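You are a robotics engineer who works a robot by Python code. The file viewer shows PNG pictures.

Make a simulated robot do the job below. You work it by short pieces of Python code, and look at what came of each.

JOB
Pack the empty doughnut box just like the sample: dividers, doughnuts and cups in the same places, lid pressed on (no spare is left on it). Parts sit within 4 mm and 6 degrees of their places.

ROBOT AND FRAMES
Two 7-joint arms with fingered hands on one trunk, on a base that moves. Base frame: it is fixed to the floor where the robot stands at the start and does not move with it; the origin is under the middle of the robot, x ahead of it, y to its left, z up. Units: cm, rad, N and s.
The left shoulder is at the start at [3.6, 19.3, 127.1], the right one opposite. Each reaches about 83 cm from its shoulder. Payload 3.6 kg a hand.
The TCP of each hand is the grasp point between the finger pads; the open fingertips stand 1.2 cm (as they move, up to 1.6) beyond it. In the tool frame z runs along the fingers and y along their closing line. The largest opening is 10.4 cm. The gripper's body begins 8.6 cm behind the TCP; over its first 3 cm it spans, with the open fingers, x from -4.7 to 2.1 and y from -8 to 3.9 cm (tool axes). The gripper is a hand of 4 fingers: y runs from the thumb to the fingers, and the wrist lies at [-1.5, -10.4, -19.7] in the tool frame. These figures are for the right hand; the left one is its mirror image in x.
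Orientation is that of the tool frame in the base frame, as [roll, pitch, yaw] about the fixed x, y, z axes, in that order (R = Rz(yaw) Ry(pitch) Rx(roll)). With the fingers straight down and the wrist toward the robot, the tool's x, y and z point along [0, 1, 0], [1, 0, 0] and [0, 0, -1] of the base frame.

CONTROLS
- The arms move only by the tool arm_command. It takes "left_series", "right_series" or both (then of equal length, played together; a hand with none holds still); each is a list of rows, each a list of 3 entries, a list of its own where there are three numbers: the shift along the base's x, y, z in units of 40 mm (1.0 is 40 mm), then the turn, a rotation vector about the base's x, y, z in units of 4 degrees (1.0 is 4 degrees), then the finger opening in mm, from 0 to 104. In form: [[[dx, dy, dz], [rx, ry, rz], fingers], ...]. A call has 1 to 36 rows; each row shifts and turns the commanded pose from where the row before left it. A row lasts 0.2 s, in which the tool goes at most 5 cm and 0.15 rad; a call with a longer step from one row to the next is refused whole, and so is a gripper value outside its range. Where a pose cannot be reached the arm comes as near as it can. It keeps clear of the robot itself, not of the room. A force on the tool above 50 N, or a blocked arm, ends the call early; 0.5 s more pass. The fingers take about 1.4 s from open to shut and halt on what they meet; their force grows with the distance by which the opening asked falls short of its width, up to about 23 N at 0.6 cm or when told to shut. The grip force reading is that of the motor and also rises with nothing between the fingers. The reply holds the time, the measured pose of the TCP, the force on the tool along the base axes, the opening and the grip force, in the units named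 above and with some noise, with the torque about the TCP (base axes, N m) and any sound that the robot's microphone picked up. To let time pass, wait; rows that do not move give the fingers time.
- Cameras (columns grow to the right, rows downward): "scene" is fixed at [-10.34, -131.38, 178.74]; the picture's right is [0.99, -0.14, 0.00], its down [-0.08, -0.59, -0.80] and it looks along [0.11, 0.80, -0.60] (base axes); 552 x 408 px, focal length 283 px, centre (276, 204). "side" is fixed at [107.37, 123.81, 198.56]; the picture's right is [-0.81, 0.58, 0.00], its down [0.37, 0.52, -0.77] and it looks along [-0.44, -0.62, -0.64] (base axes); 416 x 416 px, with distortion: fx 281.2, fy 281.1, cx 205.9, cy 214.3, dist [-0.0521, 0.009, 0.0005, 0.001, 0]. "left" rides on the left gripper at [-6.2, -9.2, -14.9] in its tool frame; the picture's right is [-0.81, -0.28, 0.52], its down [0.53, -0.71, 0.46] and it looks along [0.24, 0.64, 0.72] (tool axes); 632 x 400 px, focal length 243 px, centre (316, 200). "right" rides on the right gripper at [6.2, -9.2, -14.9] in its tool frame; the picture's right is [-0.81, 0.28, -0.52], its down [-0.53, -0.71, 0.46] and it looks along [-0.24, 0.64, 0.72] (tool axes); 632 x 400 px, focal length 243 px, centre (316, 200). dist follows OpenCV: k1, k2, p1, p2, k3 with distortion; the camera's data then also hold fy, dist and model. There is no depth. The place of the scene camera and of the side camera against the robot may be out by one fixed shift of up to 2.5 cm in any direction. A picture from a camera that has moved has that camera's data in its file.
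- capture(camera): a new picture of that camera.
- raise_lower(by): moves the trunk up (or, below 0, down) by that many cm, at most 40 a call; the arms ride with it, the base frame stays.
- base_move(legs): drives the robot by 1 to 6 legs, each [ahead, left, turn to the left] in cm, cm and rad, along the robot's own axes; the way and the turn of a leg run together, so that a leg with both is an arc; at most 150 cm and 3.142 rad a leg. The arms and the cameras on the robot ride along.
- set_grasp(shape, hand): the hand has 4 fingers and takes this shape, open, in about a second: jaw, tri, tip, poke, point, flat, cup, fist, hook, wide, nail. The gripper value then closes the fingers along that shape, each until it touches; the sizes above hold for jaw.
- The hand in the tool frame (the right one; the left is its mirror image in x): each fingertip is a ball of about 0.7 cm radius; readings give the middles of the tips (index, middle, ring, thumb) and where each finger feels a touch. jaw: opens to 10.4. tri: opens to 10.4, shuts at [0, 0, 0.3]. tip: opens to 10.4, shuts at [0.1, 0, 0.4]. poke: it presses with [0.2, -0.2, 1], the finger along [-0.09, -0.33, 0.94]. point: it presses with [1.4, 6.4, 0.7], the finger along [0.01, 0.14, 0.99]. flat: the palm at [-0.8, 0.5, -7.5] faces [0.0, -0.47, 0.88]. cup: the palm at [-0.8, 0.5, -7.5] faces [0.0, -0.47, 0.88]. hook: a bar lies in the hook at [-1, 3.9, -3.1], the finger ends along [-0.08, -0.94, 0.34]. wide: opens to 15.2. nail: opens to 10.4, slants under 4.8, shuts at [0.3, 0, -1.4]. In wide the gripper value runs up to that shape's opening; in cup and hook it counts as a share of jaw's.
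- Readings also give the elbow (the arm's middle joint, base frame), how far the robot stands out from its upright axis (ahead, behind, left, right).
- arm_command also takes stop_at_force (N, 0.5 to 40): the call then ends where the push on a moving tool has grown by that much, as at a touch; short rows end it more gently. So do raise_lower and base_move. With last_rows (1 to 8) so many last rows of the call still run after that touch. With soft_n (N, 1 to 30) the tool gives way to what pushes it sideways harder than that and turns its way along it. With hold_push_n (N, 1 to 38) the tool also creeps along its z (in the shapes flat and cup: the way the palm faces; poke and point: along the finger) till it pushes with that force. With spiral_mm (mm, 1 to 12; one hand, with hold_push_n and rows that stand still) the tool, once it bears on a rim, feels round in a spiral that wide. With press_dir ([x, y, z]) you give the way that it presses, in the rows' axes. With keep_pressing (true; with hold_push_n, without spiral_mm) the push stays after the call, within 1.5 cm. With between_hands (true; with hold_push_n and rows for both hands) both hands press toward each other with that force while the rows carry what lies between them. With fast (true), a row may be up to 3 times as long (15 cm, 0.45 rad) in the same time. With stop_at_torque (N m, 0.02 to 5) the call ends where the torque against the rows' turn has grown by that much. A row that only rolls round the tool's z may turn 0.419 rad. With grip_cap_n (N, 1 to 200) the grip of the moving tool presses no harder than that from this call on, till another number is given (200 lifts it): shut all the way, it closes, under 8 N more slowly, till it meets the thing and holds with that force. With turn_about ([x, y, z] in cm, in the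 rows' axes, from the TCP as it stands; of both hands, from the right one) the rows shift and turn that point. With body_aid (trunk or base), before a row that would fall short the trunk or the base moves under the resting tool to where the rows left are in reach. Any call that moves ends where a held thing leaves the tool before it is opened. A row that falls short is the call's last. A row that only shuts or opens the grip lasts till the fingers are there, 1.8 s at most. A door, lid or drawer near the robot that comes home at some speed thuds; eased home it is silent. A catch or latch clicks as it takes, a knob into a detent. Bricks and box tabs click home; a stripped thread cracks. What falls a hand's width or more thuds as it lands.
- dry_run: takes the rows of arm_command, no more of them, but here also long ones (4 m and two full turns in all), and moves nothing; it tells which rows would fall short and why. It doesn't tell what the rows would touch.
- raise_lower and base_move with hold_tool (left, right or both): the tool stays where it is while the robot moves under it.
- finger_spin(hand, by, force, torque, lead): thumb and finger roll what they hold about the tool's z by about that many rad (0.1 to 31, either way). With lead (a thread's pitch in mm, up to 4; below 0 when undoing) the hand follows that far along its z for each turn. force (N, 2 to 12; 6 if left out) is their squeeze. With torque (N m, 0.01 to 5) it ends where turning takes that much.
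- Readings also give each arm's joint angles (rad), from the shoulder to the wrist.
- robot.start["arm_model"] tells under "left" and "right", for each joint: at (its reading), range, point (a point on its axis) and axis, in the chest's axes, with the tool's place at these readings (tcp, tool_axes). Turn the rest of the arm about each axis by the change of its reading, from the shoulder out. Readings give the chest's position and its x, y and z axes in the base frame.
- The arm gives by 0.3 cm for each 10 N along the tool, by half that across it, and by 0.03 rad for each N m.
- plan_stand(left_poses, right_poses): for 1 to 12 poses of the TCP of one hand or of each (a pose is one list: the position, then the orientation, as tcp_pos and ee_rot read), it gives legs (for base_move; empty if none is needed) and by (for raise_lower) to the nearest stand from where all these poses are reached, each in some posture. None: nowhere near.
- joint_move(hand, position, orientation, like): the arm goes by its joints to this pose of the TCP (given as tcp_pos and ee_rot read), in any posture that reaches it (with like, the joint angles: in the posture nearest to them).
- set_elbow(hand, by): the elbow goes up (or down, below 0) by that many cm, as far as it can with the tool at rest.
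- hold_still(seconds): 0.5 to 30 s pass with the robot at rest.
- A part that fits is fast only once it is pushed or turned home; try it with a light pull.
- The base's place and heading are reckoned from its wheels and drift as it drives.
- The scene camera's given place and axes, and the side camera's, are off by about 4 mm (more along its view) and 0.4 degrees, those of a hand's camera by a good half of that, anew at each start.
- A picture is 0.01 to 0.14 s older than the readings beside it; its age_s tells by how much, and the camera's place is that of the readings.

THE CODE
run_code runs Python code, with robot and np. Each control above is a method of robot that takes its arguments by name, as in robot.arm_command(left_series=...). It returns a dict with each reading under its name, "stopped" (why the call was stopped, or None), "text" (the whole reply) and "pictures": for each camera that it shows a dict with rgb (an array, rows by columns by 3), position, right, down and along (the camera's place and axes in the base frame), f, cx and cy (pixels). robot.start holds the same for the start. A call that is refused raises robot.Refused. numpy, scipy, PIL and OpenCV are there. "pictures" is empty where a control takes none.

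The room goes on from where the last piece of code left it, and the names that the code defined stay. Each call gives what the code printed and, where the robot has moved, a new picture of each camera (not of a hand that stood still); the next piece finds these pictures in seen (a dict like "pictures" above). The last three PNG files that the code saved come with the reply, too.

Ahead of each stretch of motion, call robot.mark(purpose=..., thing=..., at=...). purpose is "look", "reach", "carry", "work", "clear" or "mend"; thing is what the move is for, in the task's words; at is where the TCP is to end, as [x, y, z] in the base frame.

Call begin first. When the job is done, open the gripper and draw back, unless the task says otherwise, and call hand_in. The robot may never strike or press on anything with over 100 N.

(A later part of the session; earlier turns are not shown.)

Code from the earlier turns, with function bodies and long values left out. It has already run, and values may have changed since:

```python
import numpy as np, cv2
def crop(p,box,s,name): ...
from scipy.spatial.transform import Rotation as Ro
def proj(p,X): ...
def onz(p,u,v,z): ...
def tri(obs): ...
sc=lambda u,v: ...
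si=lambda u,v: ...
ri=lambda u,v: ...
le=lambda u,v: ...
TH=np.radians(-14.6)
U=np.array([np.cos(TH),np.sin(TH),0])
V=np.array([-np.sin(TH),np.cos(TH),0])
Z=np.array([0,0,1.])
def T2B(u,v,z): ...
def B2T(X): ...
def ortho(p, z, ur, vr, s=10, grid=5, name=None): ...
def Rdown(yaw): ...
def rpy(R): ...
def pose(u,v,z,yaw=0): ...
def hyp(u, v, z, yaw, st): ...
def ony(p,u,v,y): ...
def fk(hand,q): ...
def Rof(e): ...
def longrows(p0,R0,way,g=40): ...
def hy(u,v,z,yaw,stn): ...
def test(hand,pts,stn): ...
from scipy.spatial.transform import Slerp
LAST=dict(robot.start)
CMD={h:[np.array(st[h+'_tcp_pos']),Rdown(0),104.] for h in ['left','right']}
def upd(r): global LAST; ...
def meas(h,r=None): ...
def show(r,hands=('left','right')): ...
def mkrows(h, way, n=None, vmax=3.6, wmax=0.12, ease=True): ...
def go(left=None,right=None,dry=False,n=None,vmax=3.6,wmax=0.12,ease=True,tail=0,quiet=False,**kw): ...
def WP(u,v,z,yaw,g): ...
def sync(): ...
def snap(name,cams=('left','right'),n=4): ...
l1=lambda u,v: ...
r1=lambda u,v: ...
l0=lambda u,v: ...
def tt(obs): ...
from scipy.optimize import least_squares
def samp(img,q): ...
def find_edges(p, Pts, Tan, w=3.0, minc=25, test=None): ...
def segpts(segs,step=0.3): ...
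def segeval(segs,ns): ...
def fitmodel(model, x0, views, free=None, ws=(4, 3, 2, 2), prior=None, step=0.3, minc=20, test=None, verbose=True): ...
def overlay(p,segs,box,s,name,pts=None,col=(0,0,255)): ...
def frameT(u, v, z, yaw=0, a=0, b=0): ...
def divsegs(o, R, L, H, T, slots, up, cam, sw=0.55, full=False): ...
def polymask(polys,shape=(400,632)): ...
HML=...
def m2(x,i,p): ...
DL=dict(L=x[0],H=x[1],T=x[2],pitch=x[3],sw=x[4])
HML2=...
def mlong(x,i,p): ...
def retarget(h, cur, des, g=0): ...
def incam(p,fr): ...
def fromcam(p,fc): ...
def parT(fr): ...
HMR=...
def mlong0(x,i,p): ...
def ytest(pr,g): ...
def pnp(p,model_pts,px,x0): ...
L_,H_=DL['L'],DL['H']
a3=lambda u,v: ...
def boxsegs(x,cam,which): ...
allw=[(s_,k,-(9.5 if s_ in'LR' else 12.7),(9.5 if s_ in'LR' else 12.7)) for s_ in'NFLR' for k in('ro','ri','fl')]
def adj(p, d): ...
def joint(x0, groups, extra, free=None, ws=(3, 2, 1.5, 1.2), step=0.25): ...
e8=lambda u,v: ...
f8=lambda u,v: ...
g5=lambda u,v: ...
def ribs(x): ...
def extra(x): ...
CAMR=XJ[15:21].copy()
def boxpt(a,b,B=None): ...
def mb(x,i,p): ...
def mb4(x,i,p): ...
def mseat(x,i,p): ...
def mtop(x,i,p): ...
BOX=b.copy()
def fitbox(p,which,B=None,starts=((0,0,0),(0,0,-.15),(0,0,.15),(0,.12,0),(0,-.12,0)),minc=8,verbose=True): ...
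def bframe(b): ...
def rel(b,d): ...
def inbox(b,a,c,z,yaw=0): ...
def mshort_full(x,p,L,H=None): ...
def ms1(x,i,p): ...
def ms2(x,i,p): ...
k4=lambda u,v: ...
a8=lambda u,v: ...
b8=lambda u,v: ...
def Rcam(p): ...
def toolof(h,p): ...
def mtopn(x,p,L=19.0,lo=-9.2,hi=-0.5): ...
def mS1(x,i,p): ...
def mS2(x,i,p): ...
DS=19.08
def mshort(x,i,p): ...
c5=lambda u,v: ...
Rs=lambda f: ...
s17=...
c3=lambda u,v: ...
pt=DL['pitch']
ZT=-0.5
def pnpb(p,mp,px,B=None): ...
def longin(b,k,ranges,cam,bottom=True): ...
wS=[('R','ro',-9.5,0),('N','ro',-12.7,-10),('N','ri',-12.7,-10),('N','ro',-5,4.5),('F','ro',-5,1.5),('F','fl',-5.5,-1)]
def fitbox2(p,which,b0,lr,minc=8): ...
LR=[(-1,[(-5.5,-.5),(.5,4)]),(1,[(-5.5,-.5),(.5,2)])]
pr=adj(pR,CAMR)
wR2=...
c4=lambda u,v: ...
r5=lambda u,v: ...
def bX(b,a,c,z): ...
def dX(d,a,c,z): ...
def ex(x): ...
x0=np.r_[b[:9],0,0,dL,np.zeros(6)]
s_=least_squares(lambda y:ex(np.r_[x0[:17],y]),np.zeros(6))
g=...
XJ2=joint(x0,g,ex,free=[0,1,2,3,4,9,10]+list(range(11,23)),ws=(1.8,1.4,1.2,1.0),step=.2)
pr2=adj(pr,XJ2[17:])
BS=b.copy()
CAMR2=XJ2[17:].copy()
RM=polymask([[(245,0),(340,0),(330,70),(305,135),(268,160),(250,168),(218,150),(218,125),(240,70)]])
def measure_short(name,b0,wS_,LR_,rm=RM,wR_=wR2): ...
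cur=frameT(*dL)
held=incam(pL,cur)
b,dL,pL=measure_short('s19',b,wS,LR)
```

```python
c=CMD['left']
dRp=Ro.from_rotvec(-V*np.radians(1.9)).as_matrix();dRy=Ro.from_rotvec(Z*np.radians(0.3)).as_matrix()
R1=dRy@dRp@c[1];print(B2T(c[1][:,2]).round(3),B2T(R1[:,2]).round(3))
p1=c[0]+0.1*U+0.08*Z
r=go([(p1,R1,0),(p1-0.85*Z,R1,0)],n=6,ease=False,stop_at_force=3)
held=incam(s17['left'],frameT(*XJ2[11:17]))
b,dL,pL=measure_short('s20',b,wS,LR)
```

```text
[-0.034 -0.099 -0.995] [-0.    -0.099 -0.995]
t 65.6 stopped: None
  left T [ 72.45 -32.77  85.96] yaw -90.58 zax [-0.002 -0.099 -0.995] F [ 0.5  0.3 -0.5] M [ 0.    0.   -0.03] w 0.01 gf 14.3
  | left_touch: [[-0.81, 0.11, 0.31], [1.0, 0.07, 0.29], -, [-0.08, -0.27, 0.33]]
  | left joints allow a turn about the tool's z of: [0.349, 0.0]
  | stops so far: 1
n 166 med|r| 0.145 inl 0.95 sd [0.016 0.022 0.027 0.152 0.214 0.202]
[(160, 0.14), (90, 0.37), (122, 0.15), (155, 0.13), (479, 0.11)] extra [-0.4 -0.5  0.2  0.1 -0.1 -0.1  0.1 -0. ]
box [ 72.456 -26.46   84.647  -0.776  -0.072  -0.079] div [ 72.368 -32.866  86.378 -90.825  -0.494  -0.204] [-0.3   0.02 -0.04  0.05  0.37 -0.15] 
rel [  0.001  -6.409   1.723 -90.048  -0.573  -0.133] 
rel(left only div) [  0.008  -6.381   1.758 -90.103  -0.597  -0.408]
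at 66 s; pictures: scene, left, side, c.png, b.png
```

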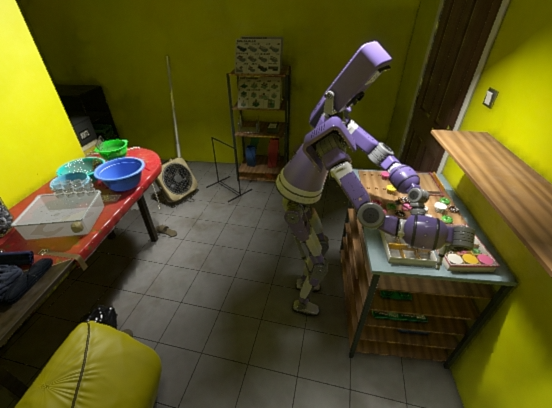

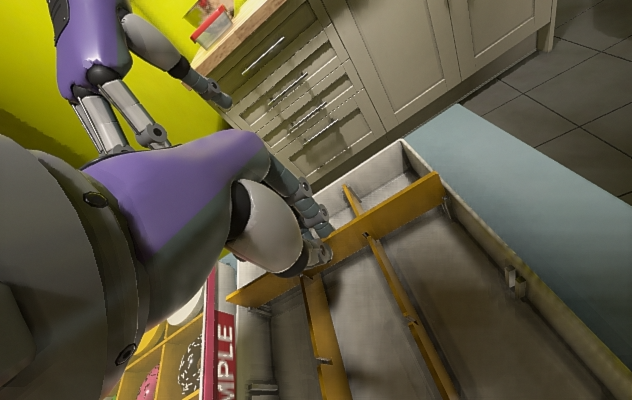

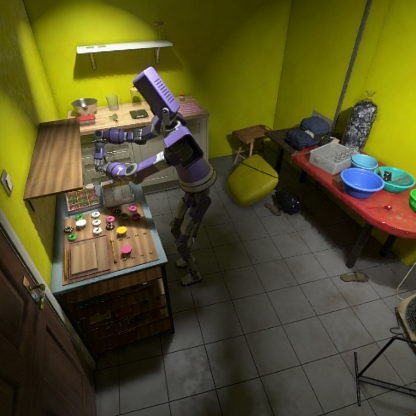

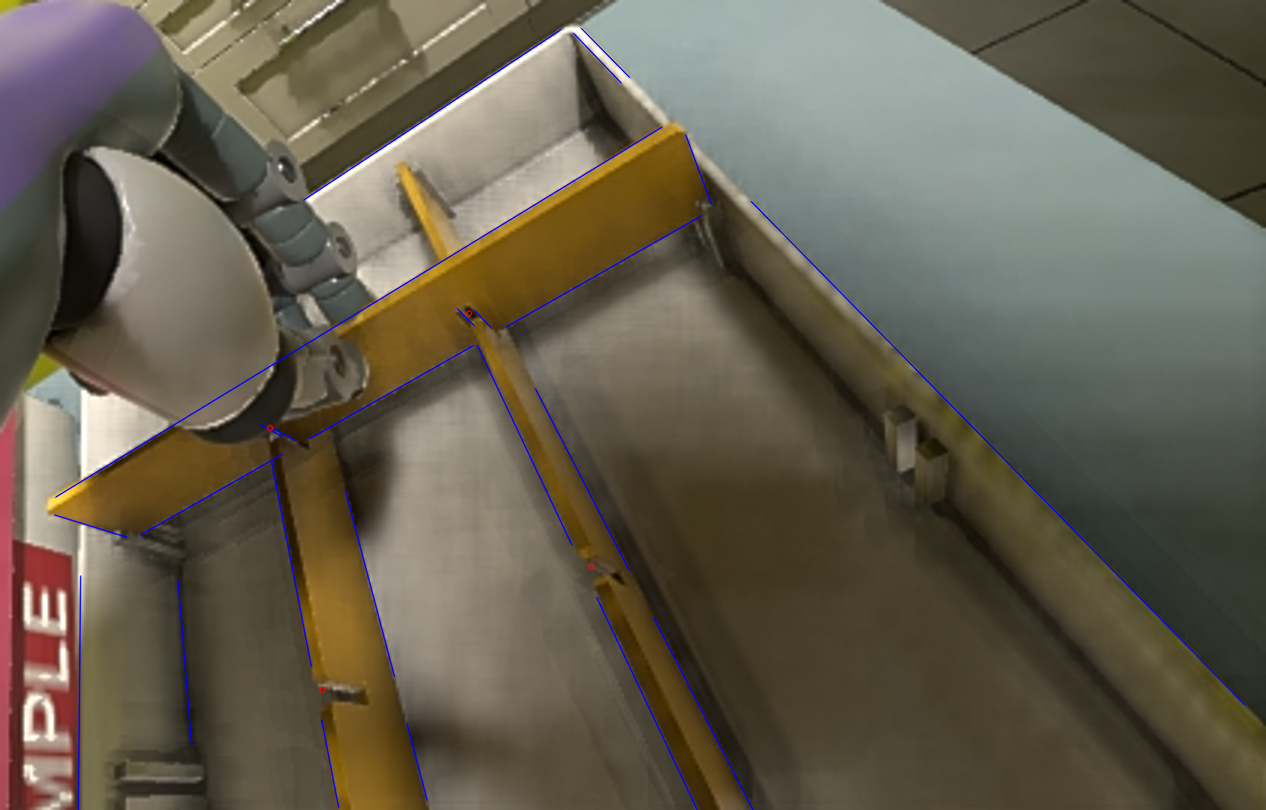

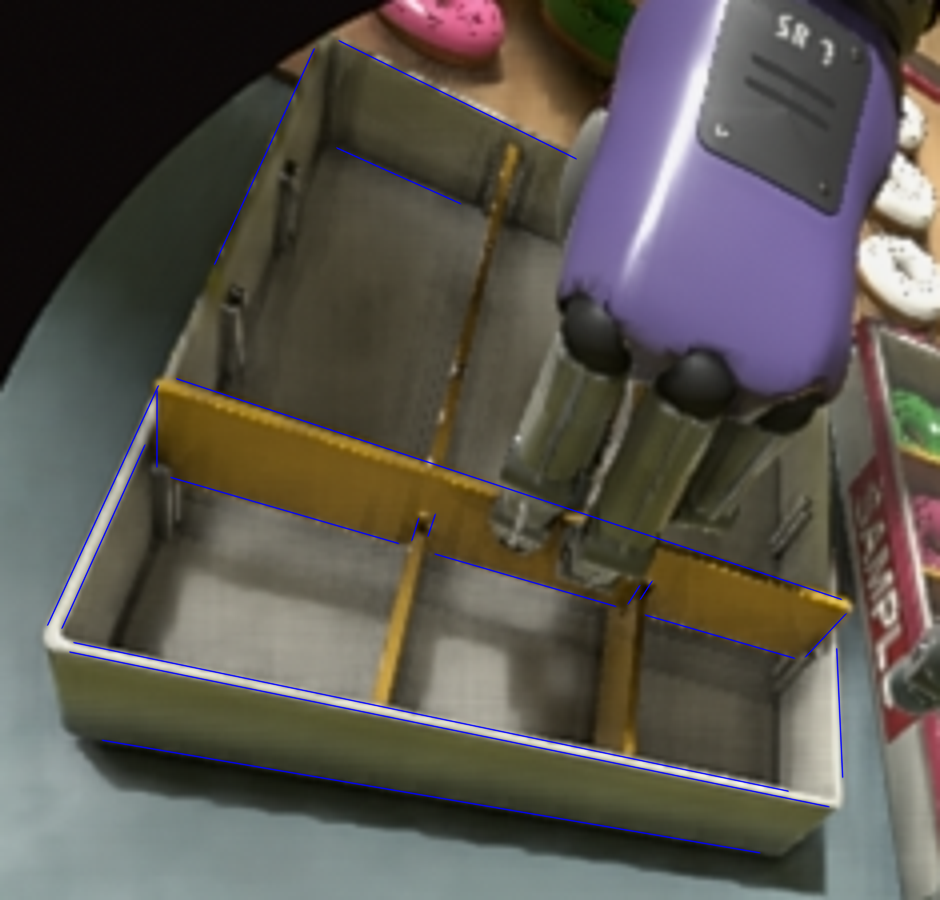

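```python
c=CMD['left']
r=go([(c[0]-2.6*Z-0.02*V,c[1],0)],n=8,ease=False,stop_at_force=4)
b,dL,pL=measure_short('s21',b,wS,LR)
```

```text
t 68.1 stopped: stopped in row 8 (left hand): the force on the tool changed by as much as was asked; the commanded pose now lies on the row's line, as far along as the tool got
  left T [ 72.45 -32.7   83.7 ] yaw -90.69 zax [-0.002 -0.099 -0.995] F [-0.5  0.6 -0.4] M [ 0.02 -0.    0.03] w 0.01 gf 15.2
  | left_touch: [[-0.77, 0.11, 0.34], [1.0, 0.05, 0.28], -, [0.07, -0.12, 0.19]]
  | left joints allow a turn about the tool's z of: [0.175, 0.0]
  | stops so far: 1
  | stopped in row 8 (left hand): the force on the tool changed by as much as was asked; the commanded pose now lies on the row's line, as far along as the tool got
n 155 med|r| 0.07 inl 0.95 sd [0.035 0.041 0.051 0.284 0.377 0.283]
[(154, 0.1), (82, 0.25), (105, 0.1), (96, 0.19), (482, 0.13)] extra [-0.1 -1.2 -0.3  0.3 -0.2 -0.1  0.2 -0.2]
box [ 72.336 -26.515  84.552  -0.764  -0.017  -0.2  ] div [ 72.481 -33.118  83.809 -90.637   0.415   0.601] [-0.45  0.08 -0.07  0.04  0.38 -0.19] 
rel [  0.231  -6.6    -0.746 -89.873   0.216   0.619] 
rel(left only div) [  0.278  -6.688  -0.861 -90.665  -0.835   0.66 ]
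at 68 s; pictures: scene, left, side, c.png, b.png
```

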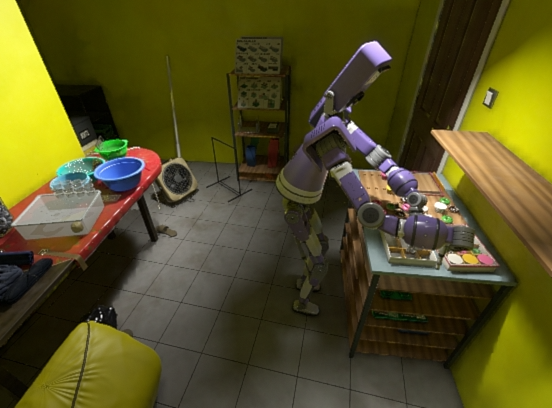

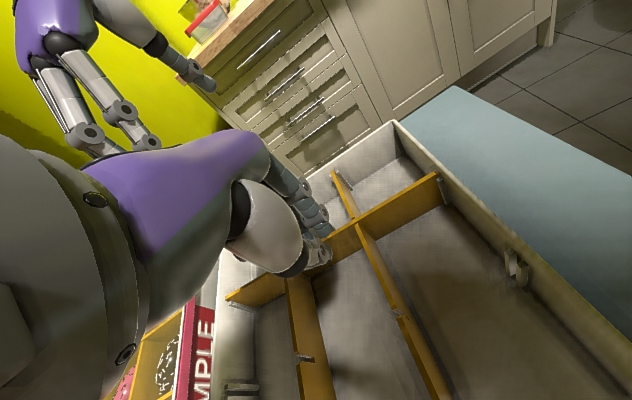

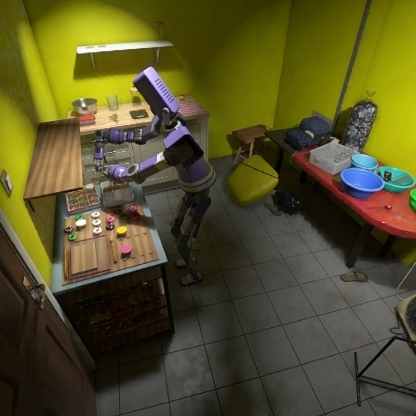

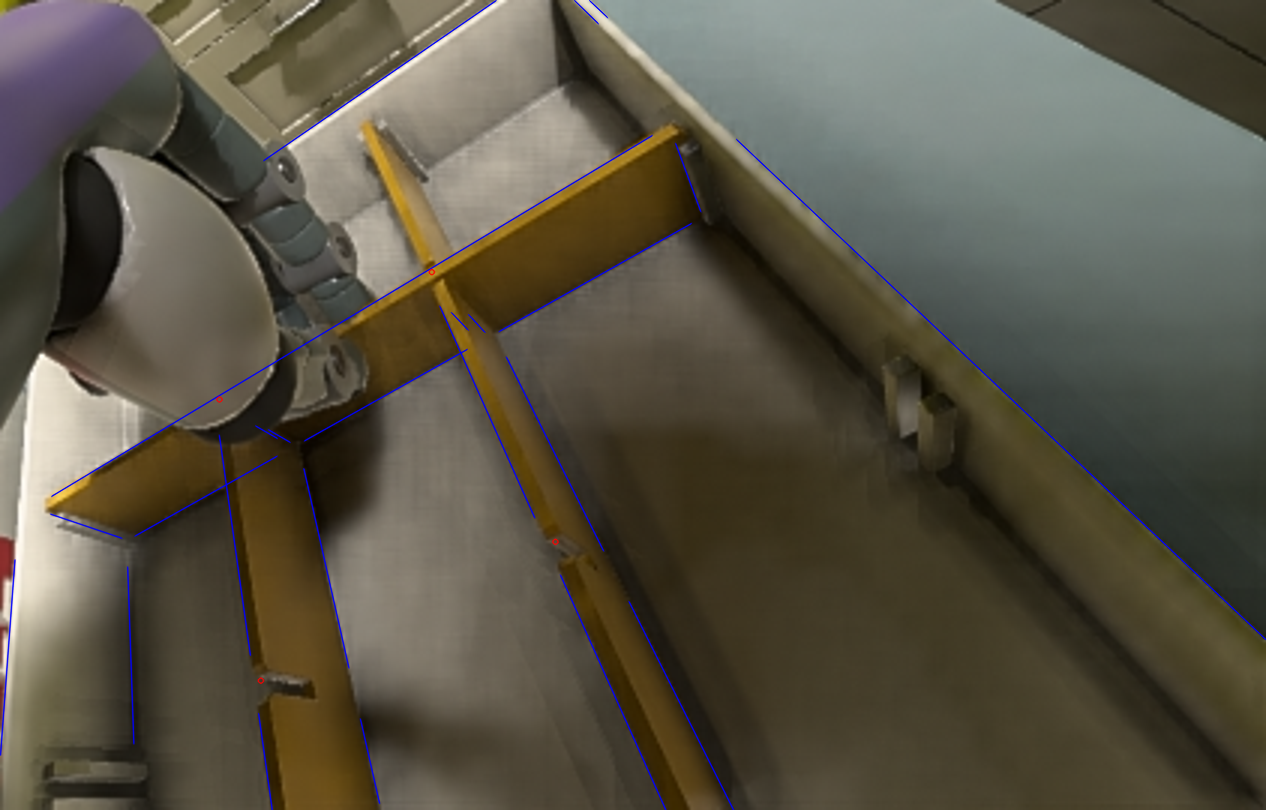

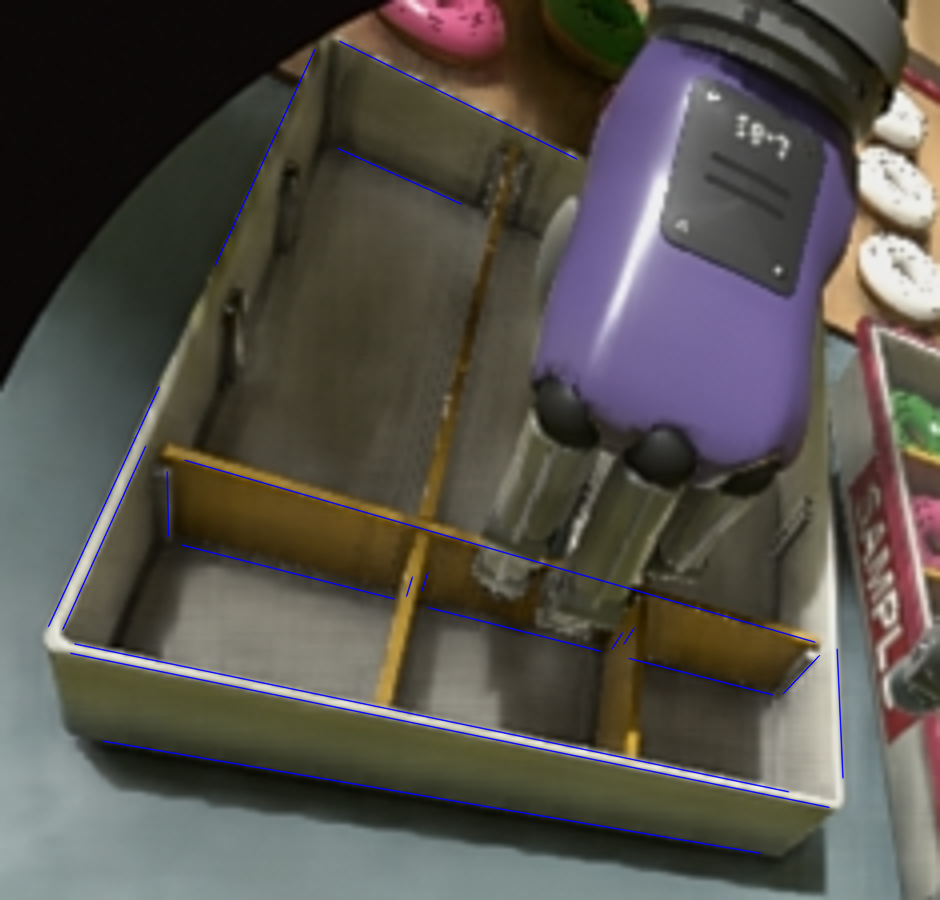

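```python
Rplace=CMD['left'][1];P0=B2T(CMD['left'][0])
Rg=Ro.from_rotvec(-V*np.radians(2)).as_matrix()@Rdown(TH+np.radians(-0.6));print(B2T(Rg[:,2]))
sl=Slerp([0,1],Ro.from_matrix([Rplace,Rg]));Rs=lambda f:sl(f).as_matrix()
way=[(T2B(P0[0],P0[1],86.6),Rplace,16),(T2B(73.5,-26,89),Rs(.1),16),(T2B(77,-2,90),Rs(.5),16),(T2B(81,20,89.5),Rs(.92),16),(T2B(82.2,28.75,87),Rg,16)]
r=go(way,dry=True)
if 'every row' in r['text']:
    robot.mark(purpose='clear',thing='first short divider',at=[float(a) for a in way[0][0]])
    upd(robot.arm_command(left_series=[[[0,0,0],[0,0,0],16]]));CMD['left'][2]=16
    robot.mark(purpose='reach',thing='second short divider',at=[float(a) for a in T2B(82.3,28.8,83.8)])
    r=go(way,vmax=3.6)
    s22=snap('s22');pL=s22['left'];pL['mask']=HML
    d=fitmodel(mshort,[82.35,28.86,84.5,-.55,0,-2],[pL],ws=(3,2,1.5,1.2),step=.15,minc=10);print(d.round(3))
    t,R=toolof('left',pL);print('tcp by cam',B2T(t).round(2))
    overlay(pL,mshort(d,0,pL),(200,60,520,360),4,'a.png')
    crop(s22['right'],(95,0,400,260),4,'b.png')
```

```text
[ 0.0348995  -0.         -0.99939083]
23 rows: every row is in reach
t 74.6 stopped: None
  left T [82.23 28.71 86.88] yaw -0.52 zax [ 0.031  0.006 -1.   ] F [ 0.2 -0.8 -0.2] M [ 0.01 -0.02  0.  ] w 1.67 gf 0.2
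  | left joints allow a turn about the tool's z of: [0.175, -2.967]
  | stops so far: 1
n 193 med|r| 0.055 inl 0.95 sd [0.015 0.014 0.026 0.105 0.2   0.109]
[82.135 28.952 84.46  -0.694 -0.305 -5.847]
tcp by cam [82.21 28.65 86.87]
at 75 s; pictures: scene, left, side, a.png, b.png
```

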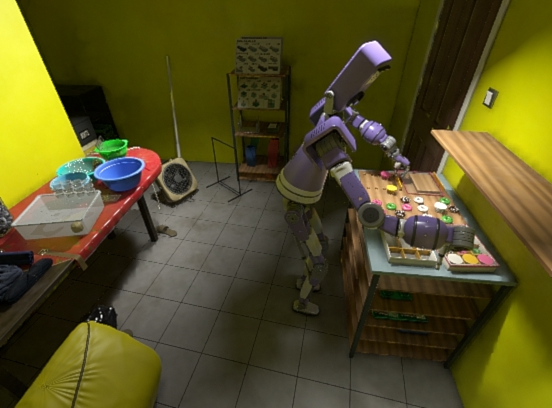

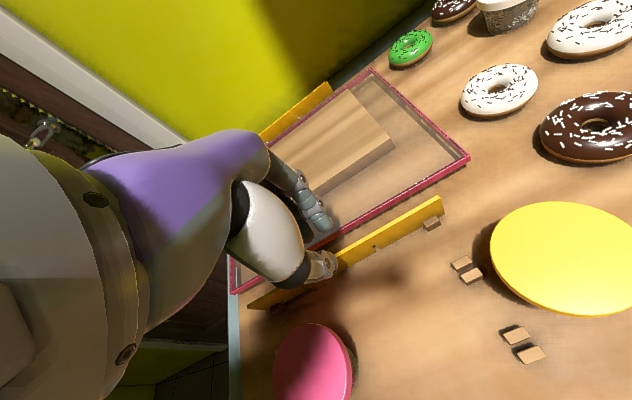

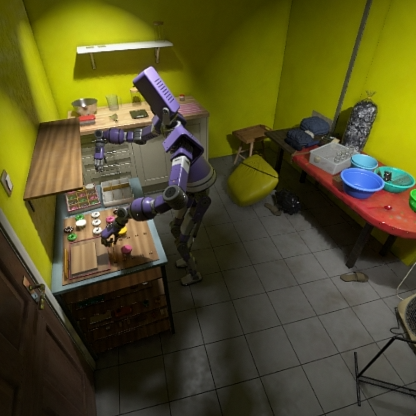

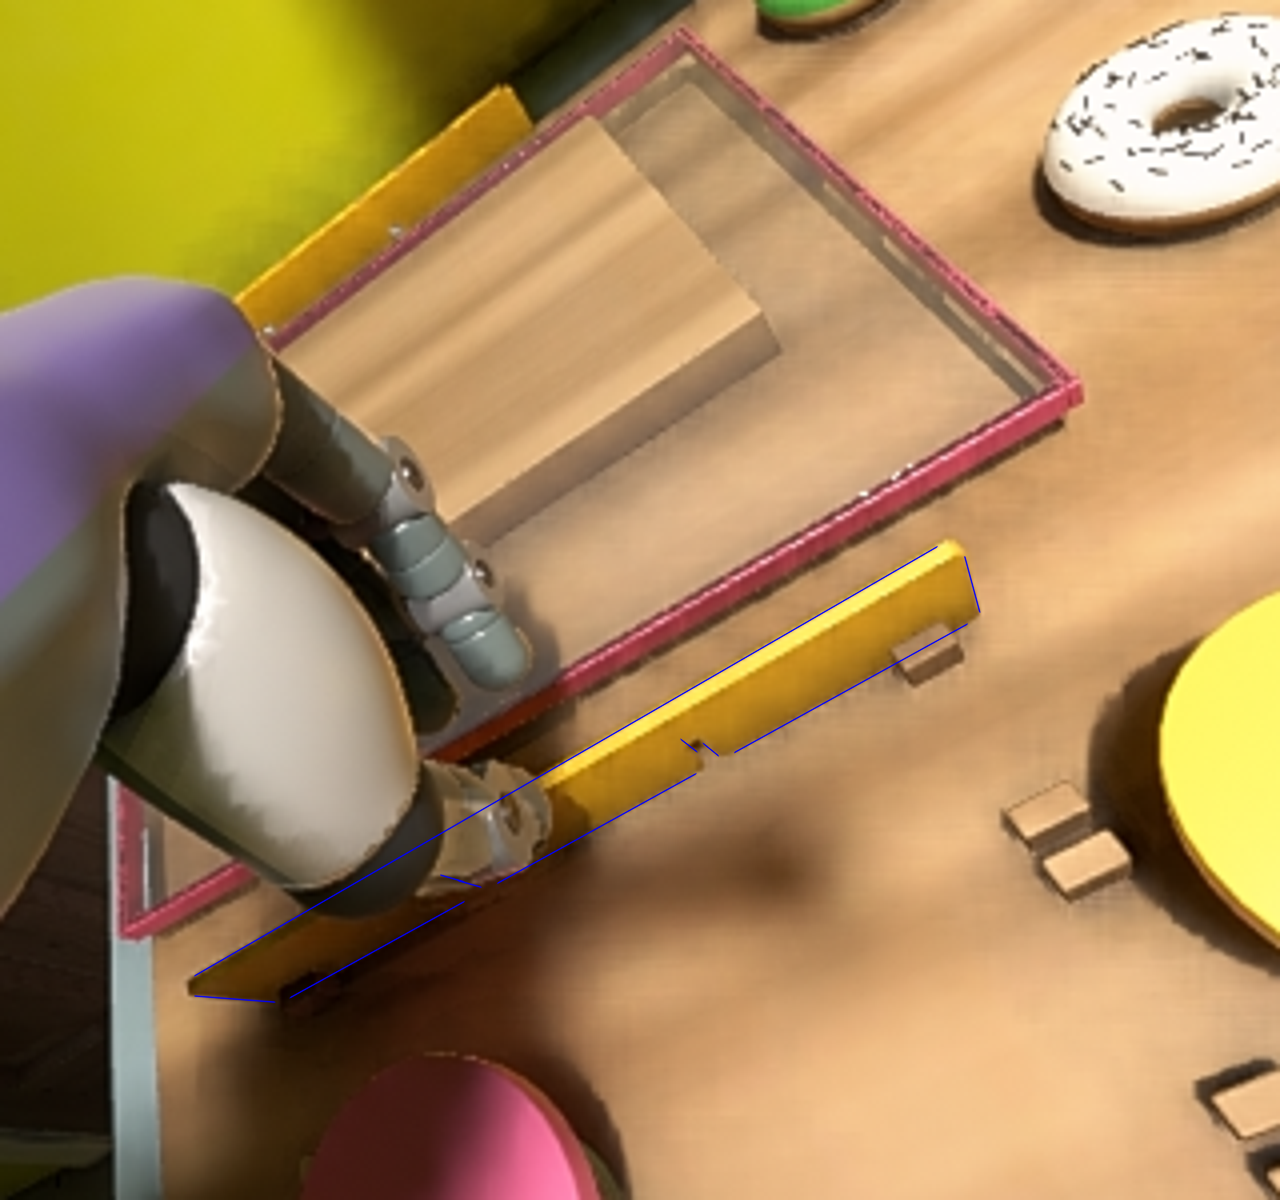

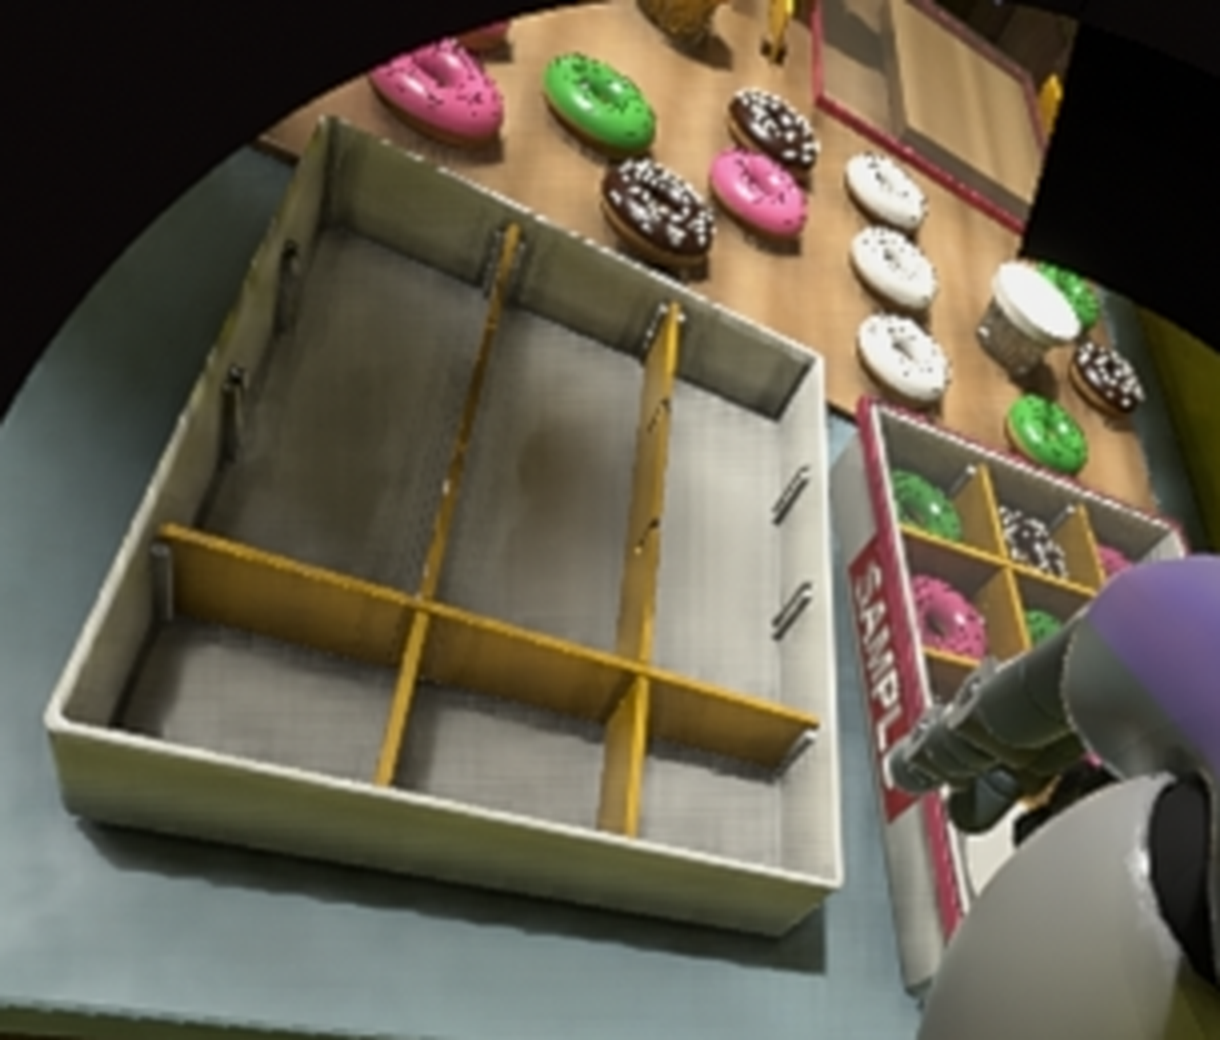

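```python
off=CMD['left'][0]-t
r=go([(T2B(82.42,28.95,83.85)+off,Rg,13)],vmax=1.6,quiet=True)
r=upd(robot.arm_command(left_series=[[[0,0,0],[0,0,0],0]],grip_cap_n=15));CMD['left'][2]=0;show(r,['left'])
s23=snap('s23',('left',));p=s23['left'];p['mask']=HML2
xx=fitmodel(mshort,[82.45,28.95,84.5,-.6,0,0],[p],ws=(4,3,2,1.5,1.2),step=.15,test=ytest,minc=10);print(xx.round(3))
held=incam(p,frameT(*xx))
t,R=toolof('left',p);print('in tool',(R.T@(frameT(*xx)[0]-t)).round(2))
Rend=Ro.from_rotvec(V*np.radians(2.5)).as_matrix()@Rplace;print(B2T(Rend[:,2]))
G=B2T(CMD['left'][0]);E=np.array([72.45,-26.3,88.4])
sl=Slerp([0,1],Ro.from_matrix([Rg,Rend]));Rs=lambda f:sl(f).as_matrix()
way=[(T2B(G[0],G[1],86),Rg,0),(T2B(G[0],G[1]-.5,88.8),Rg,0),(T2B(81,20,90.7),Rs(.15),0),(T2B(77,0,90.7),Rs(.58),0),(T2B(73,-19,89.7),Rs(.95),0),(T2B(*E),Rend,0)]
r=go(way,dry=True)
if 'every row' in r['text'] and LAST['left_finger_force']>8:
    robot.mark(purpose='carry',thing='second short divider',at=[float(a) for a in T2B(E[0],E[1],83.5)])
    r=go(way,vmax=3.3)
    s24=snap('s24');pL,pR=s24['left'],s24['right'];pL['mask']=HML2
    d0=parT(fromcam(pL,held));print('pred',d0.round(3))
    overlay(pL,mshort(d0,0,pL)+boxsegs(b,0,allw),(210,100,632,400),4,'c.png')
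    crop(pR,(95,20,330,245),5,'b.png')
```

```text
t 77.4 stopped: None
  left T [82.28 28.95 83.89] yaw -0.52 zax [ 0.031  0.006 -1.   ] F [ 0.2 -0.6  0.2] M [-0.02 -0.01  0.02] w 0.06 gf 14.3
  | left_touch: [[-0.86, 0.11, 0.43], [0.96, 0.14, 0.32], -, [0.09, -0.16, 0.23]]
  | left joints allow a turn about the tool's z of: [0.175, -2.618]
  | stops so far: 1
n 171 med|r| 0.104 inl 0.98 sd [0.013 0.012 0.019 0.092 0.149 0.134]
[82.337 28.941 84.564 -0.665 -0.173 -0.87 ]
in tool [ 0.12 -0.06 -0.66]
[-0.04560729 -0.0994086  -0.99400096]
21 rows: every row is in reach
t 82.4 stopped: None
  left T [ 72.43 -26.43  88.29] yaw -90.40 zax [-0.043 -0.1   -0.994] F [-1.1 -0.2 -0.5] M [ 0.   -0.01  0.01] w 0.14 gf 15.1
  | left_touch: [[-0.71, -0.03, 0.31], [1.03, 0.14, 0.29], -, [0.08, -0.22, 0.14]]
  | left joints allow a turn about the tool's z of: [0.698, -2.094]
  | stops so far: 1
pred [ 72.536 -26.46   89.057 -90.812  -2.823  -4.896]
at 82 s; pictures: scene, left, side, c.png, b.png
```

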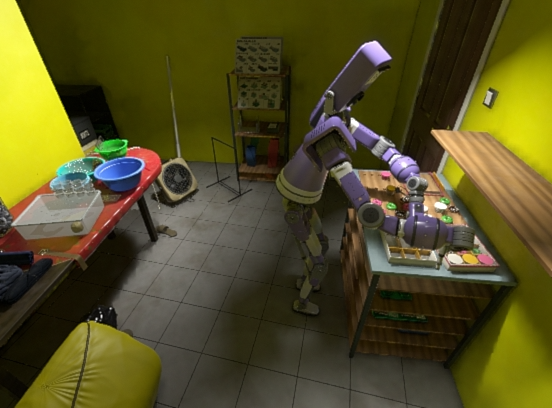

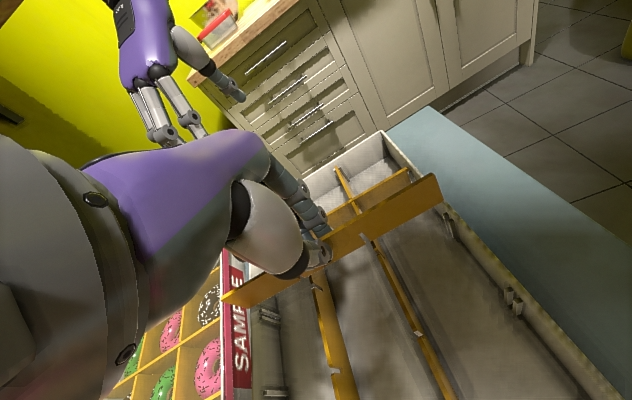

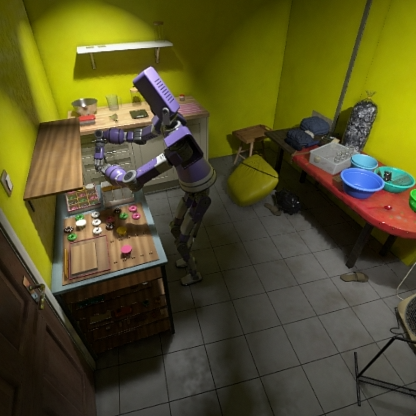

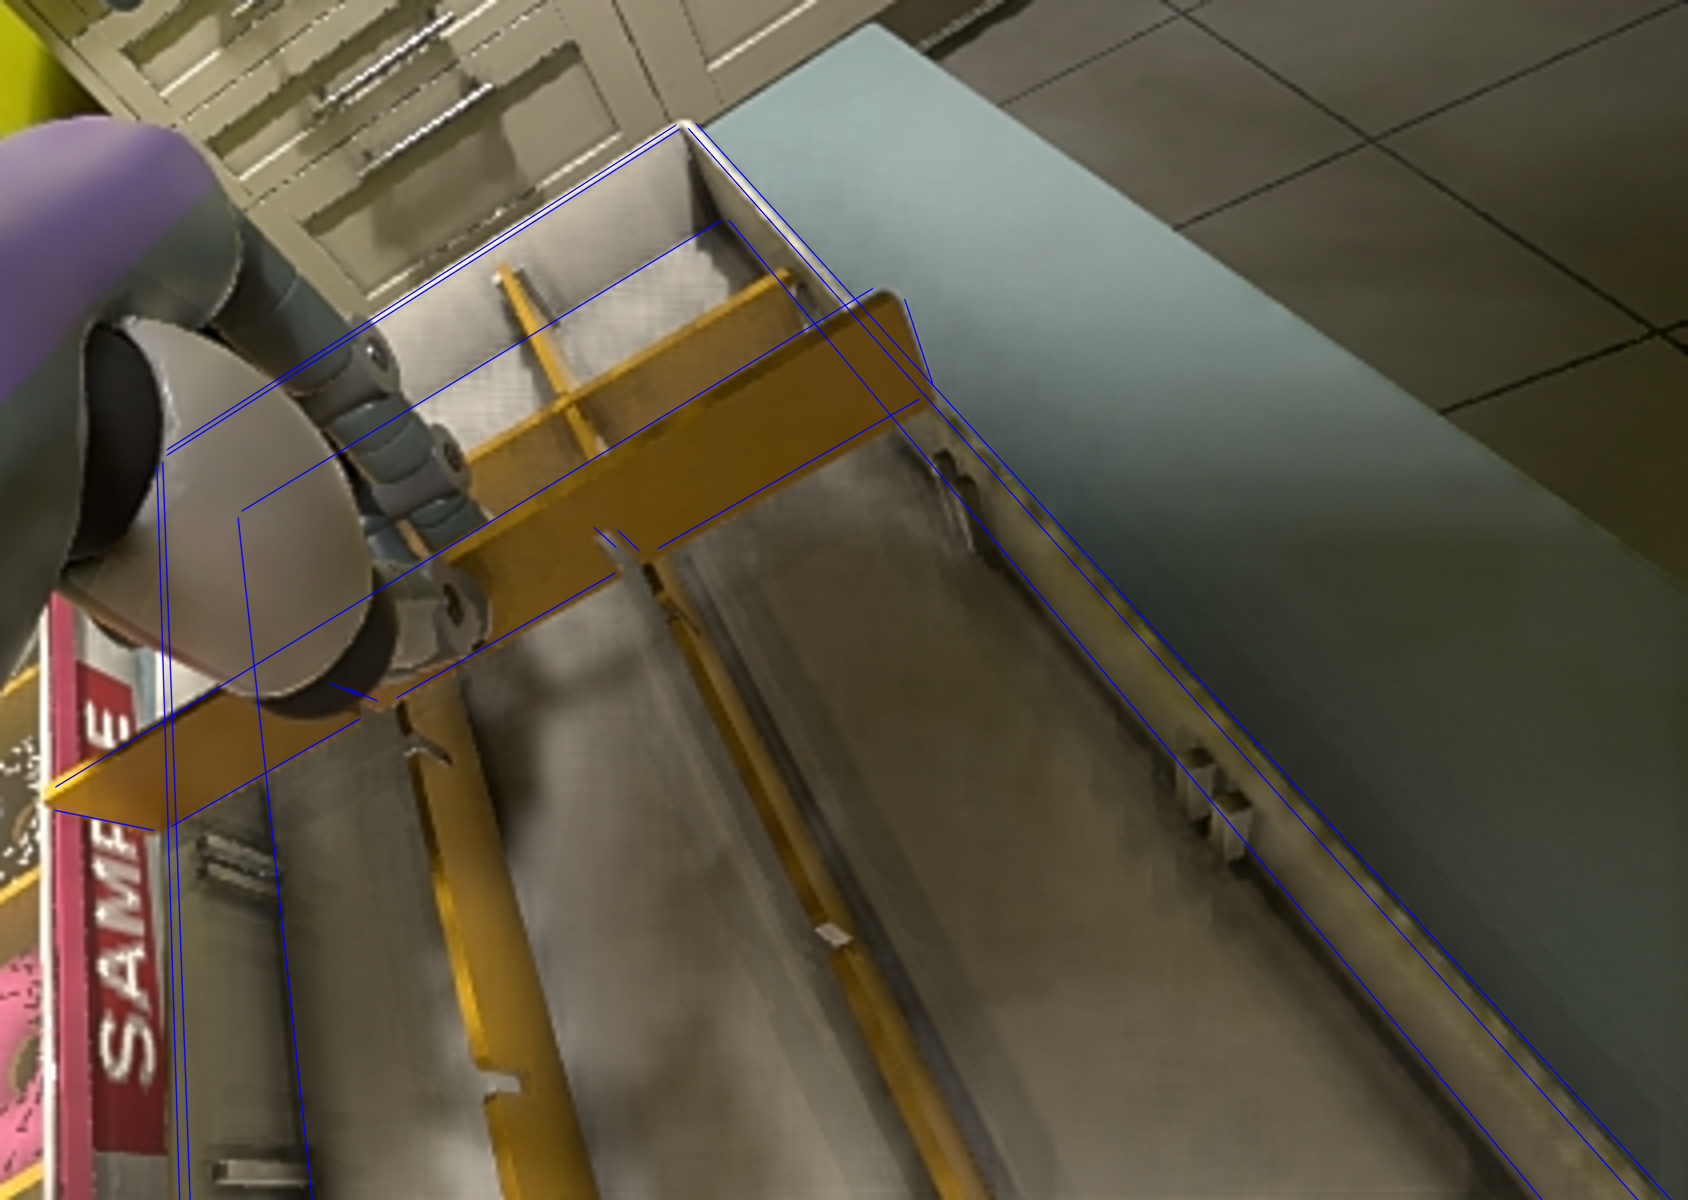

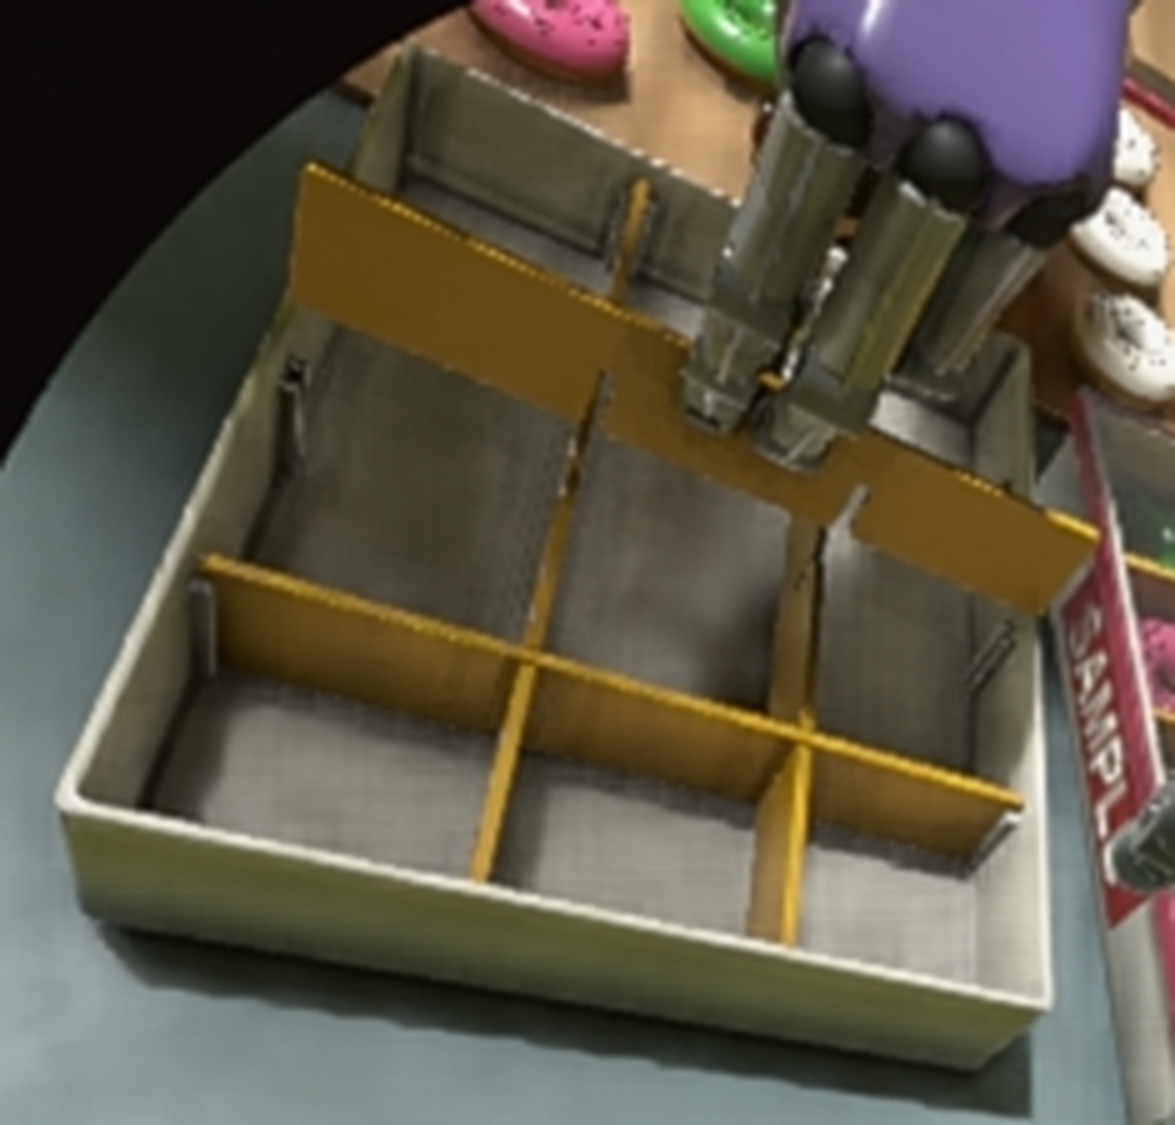

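```python
c4=lambda u,v:(210+u/4,100+v/4)
SH=[(-.15,-DS/2,0),(-.15,-DS/2,-H_),(-.15,DS/2,0),(-.15,DS/2,-H_),(-.15,-DL['pitch']/2,-H_/2)]
xi,e=pnp(pL,SH,[c4(898,300),c4(936,400),c4(44,803),c4(160,833),c4(603,533)],d0);print(xi.round(2),e)
held=incam(pL,frameT(*xi))
wS2=[('R','ro',-9.5,0),('N','ro',-12.7,-4.5),('N','ri',-12.7,-5.5),('N','ro',1,11),('F','ro',1.5,7.5),('F','fl',1,5.5)]
LR2=[(-1,[(-12,-7.5),(1,6),(7,10)]),(1,[(1,6),(7,8.5)])]
RM2=polymask([[(250,0),(340,0),(330,50),(300,100),(268,115),(245,120),(228,105),(228,90),(245,50)]])
wR3=[('R','ro',-9.4,9.4),('R','ri',-9.4,8),('N','ro',-12.6,-1),('N','ri',-12.6,-7),('N','ro',6,12),('F','ro',-12,-3),('L','ro',-9.4,-2),('L','fl',-9,-4.5),('R','bo',-9,9)]
b0=b.copy();b0[:4]=[72.42,-26.45,84.6,-.78]
b,dL,pL=measure_short('s24',b0,wS2,LR2,RM2,wR3)
```

```text
[ 72.59 -26.55  88.94 -91.1   -2.3   -2.91] 0.4566581127676841
n 173 med|r| 0.1 inl 0.95 sd [0.015 0.018 0.021 0.127 0.182 0.156]
[(212, 0.08), (118, 0.31), (129, 0.11), (132, 0.25), (485, 0.1)] extra [-0.3 -0.7  0.3 -0.2 -0.1  0.   0.1  0. ]
box [ 72.462 -26.371  84.756  -0.761  -0.053  -0.119] div [ 72.604 -26.5    89.052 -91.133  -2.065  -2.256] [-0.27 -0.08 -0.04  0.09  0.37 -0.13] 
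rel [  0.153  -0.131   4.295 -90.371  -2.184  -2.204] 
rel(left only div) [  0.178  -0.108   4.294 -90.561  -2.594  -2.562]
at 82 s; pictures: c.png, b.png
```

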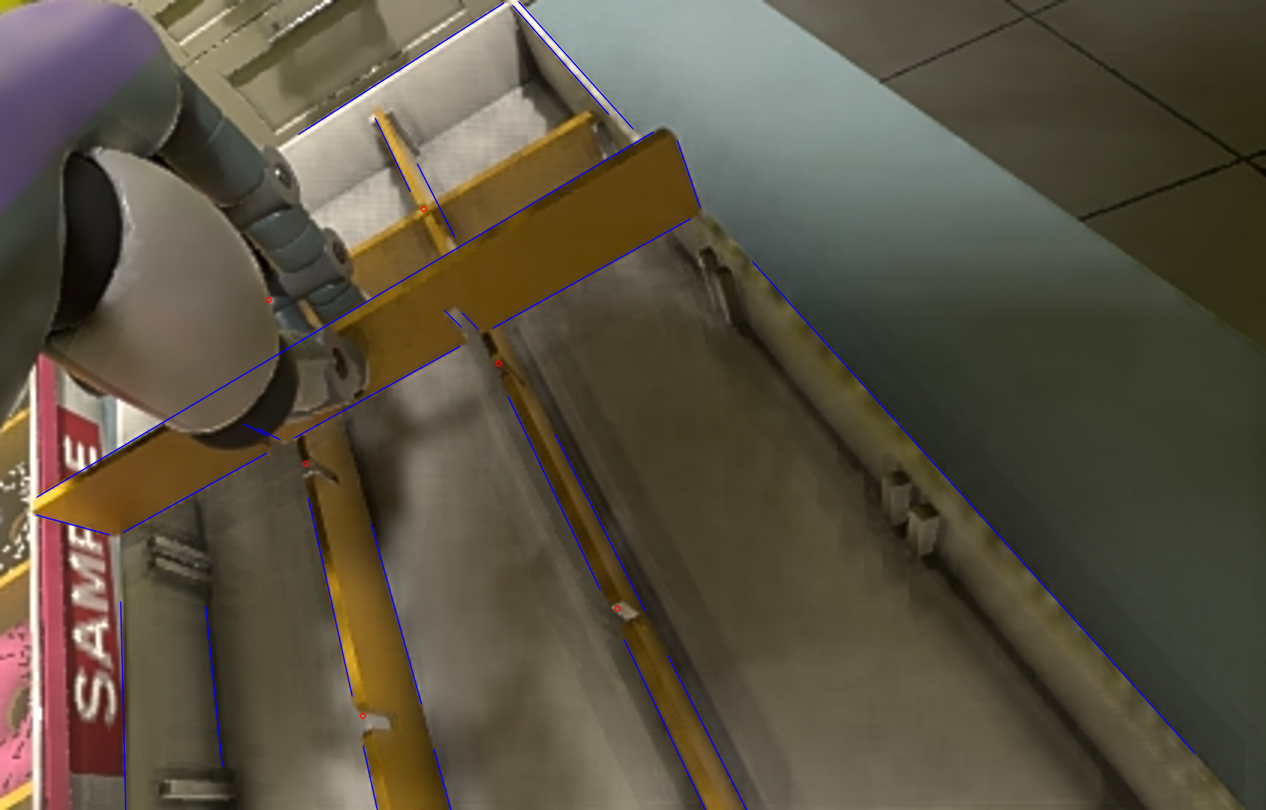

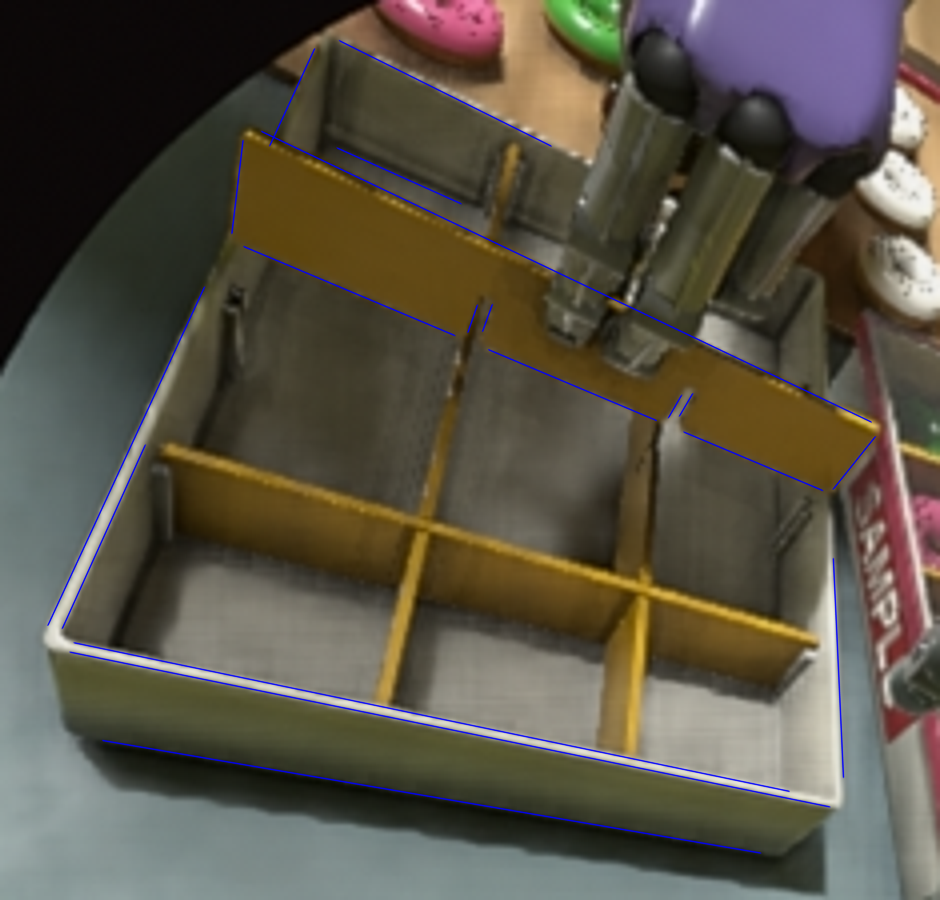

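```python
def inb(b,a,c,z,pitch):
    o,R=inbox(b,a,c,z,-90);return o,R@Ro.from_euler('x',pitch,degrees=True).as_matrix()
def dip(b,dL,c):
    cur=frameT(*dL)
    way=[retarget('left',cur,inb(b,a,c,z,pp)) for a,z,pp in[(.03,3.95,-2.5),(.03,3.45,-2.5),(.17,3.1,-1.5),(.08,2.7,-.3),(.03,2.1,0)]]
    return go(way,n=10,ease=False,stop_at_force=3)
held=incam(pL,frameT(*dL))
r=dip(b,dL,0.0)
b,dL,pL=measure_short('s25',b,wS2,LR2,RM2|polymask([[(228,100),(300,100),(262,135),(225,125)]]),wR3)
```

```text
t 84.9 stopped: None
  left T [ 72.44 -26.23  86.2 ] yaw -90.46 zax [-0.003 -0.061 -0.998] F [ 0.2 -0.4  0.2] M [0.   0.02 0.05] w 0.0 gf 15.1
  | left_touch: [[-0.84, 0.03, 0.35], [1.0, 0.1, 0.36], -, [0.02, -0.19, 0.32]]
  | left joints allow a turn about the tool's z of: [0.698, -2.094]
  | stops so far: 1
n 153 med|r| 0.128 inl 0.91 sd [0.013 0.027 0.035 0.151 0.225 0.195]
[(220, 0.1), (119, 0.23), (111, 0.09), (105, 0.3), (487, 0.1)] extra [-0.4 -0.9  0.1  0.2 -0.2  0.   0.3 -0.1]
box [ 72.454 -26.508  84.686  -0.732  -0.063  -0.157] div [ 72.475 -26.313  86.839 -92.199  -1.566   0.433] [-0.31  0.05 -0.08  0.09  0.41 -0.18] 
rel [  0.024   0.193   2.153 -91.465  -1.724   0.492] 
rel(left only div) [  0.189   0.428   2.444 -92.877  -3.89   -0.93 ]
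at 85 s; pictures: scene, left, side, c.png, b.png
```

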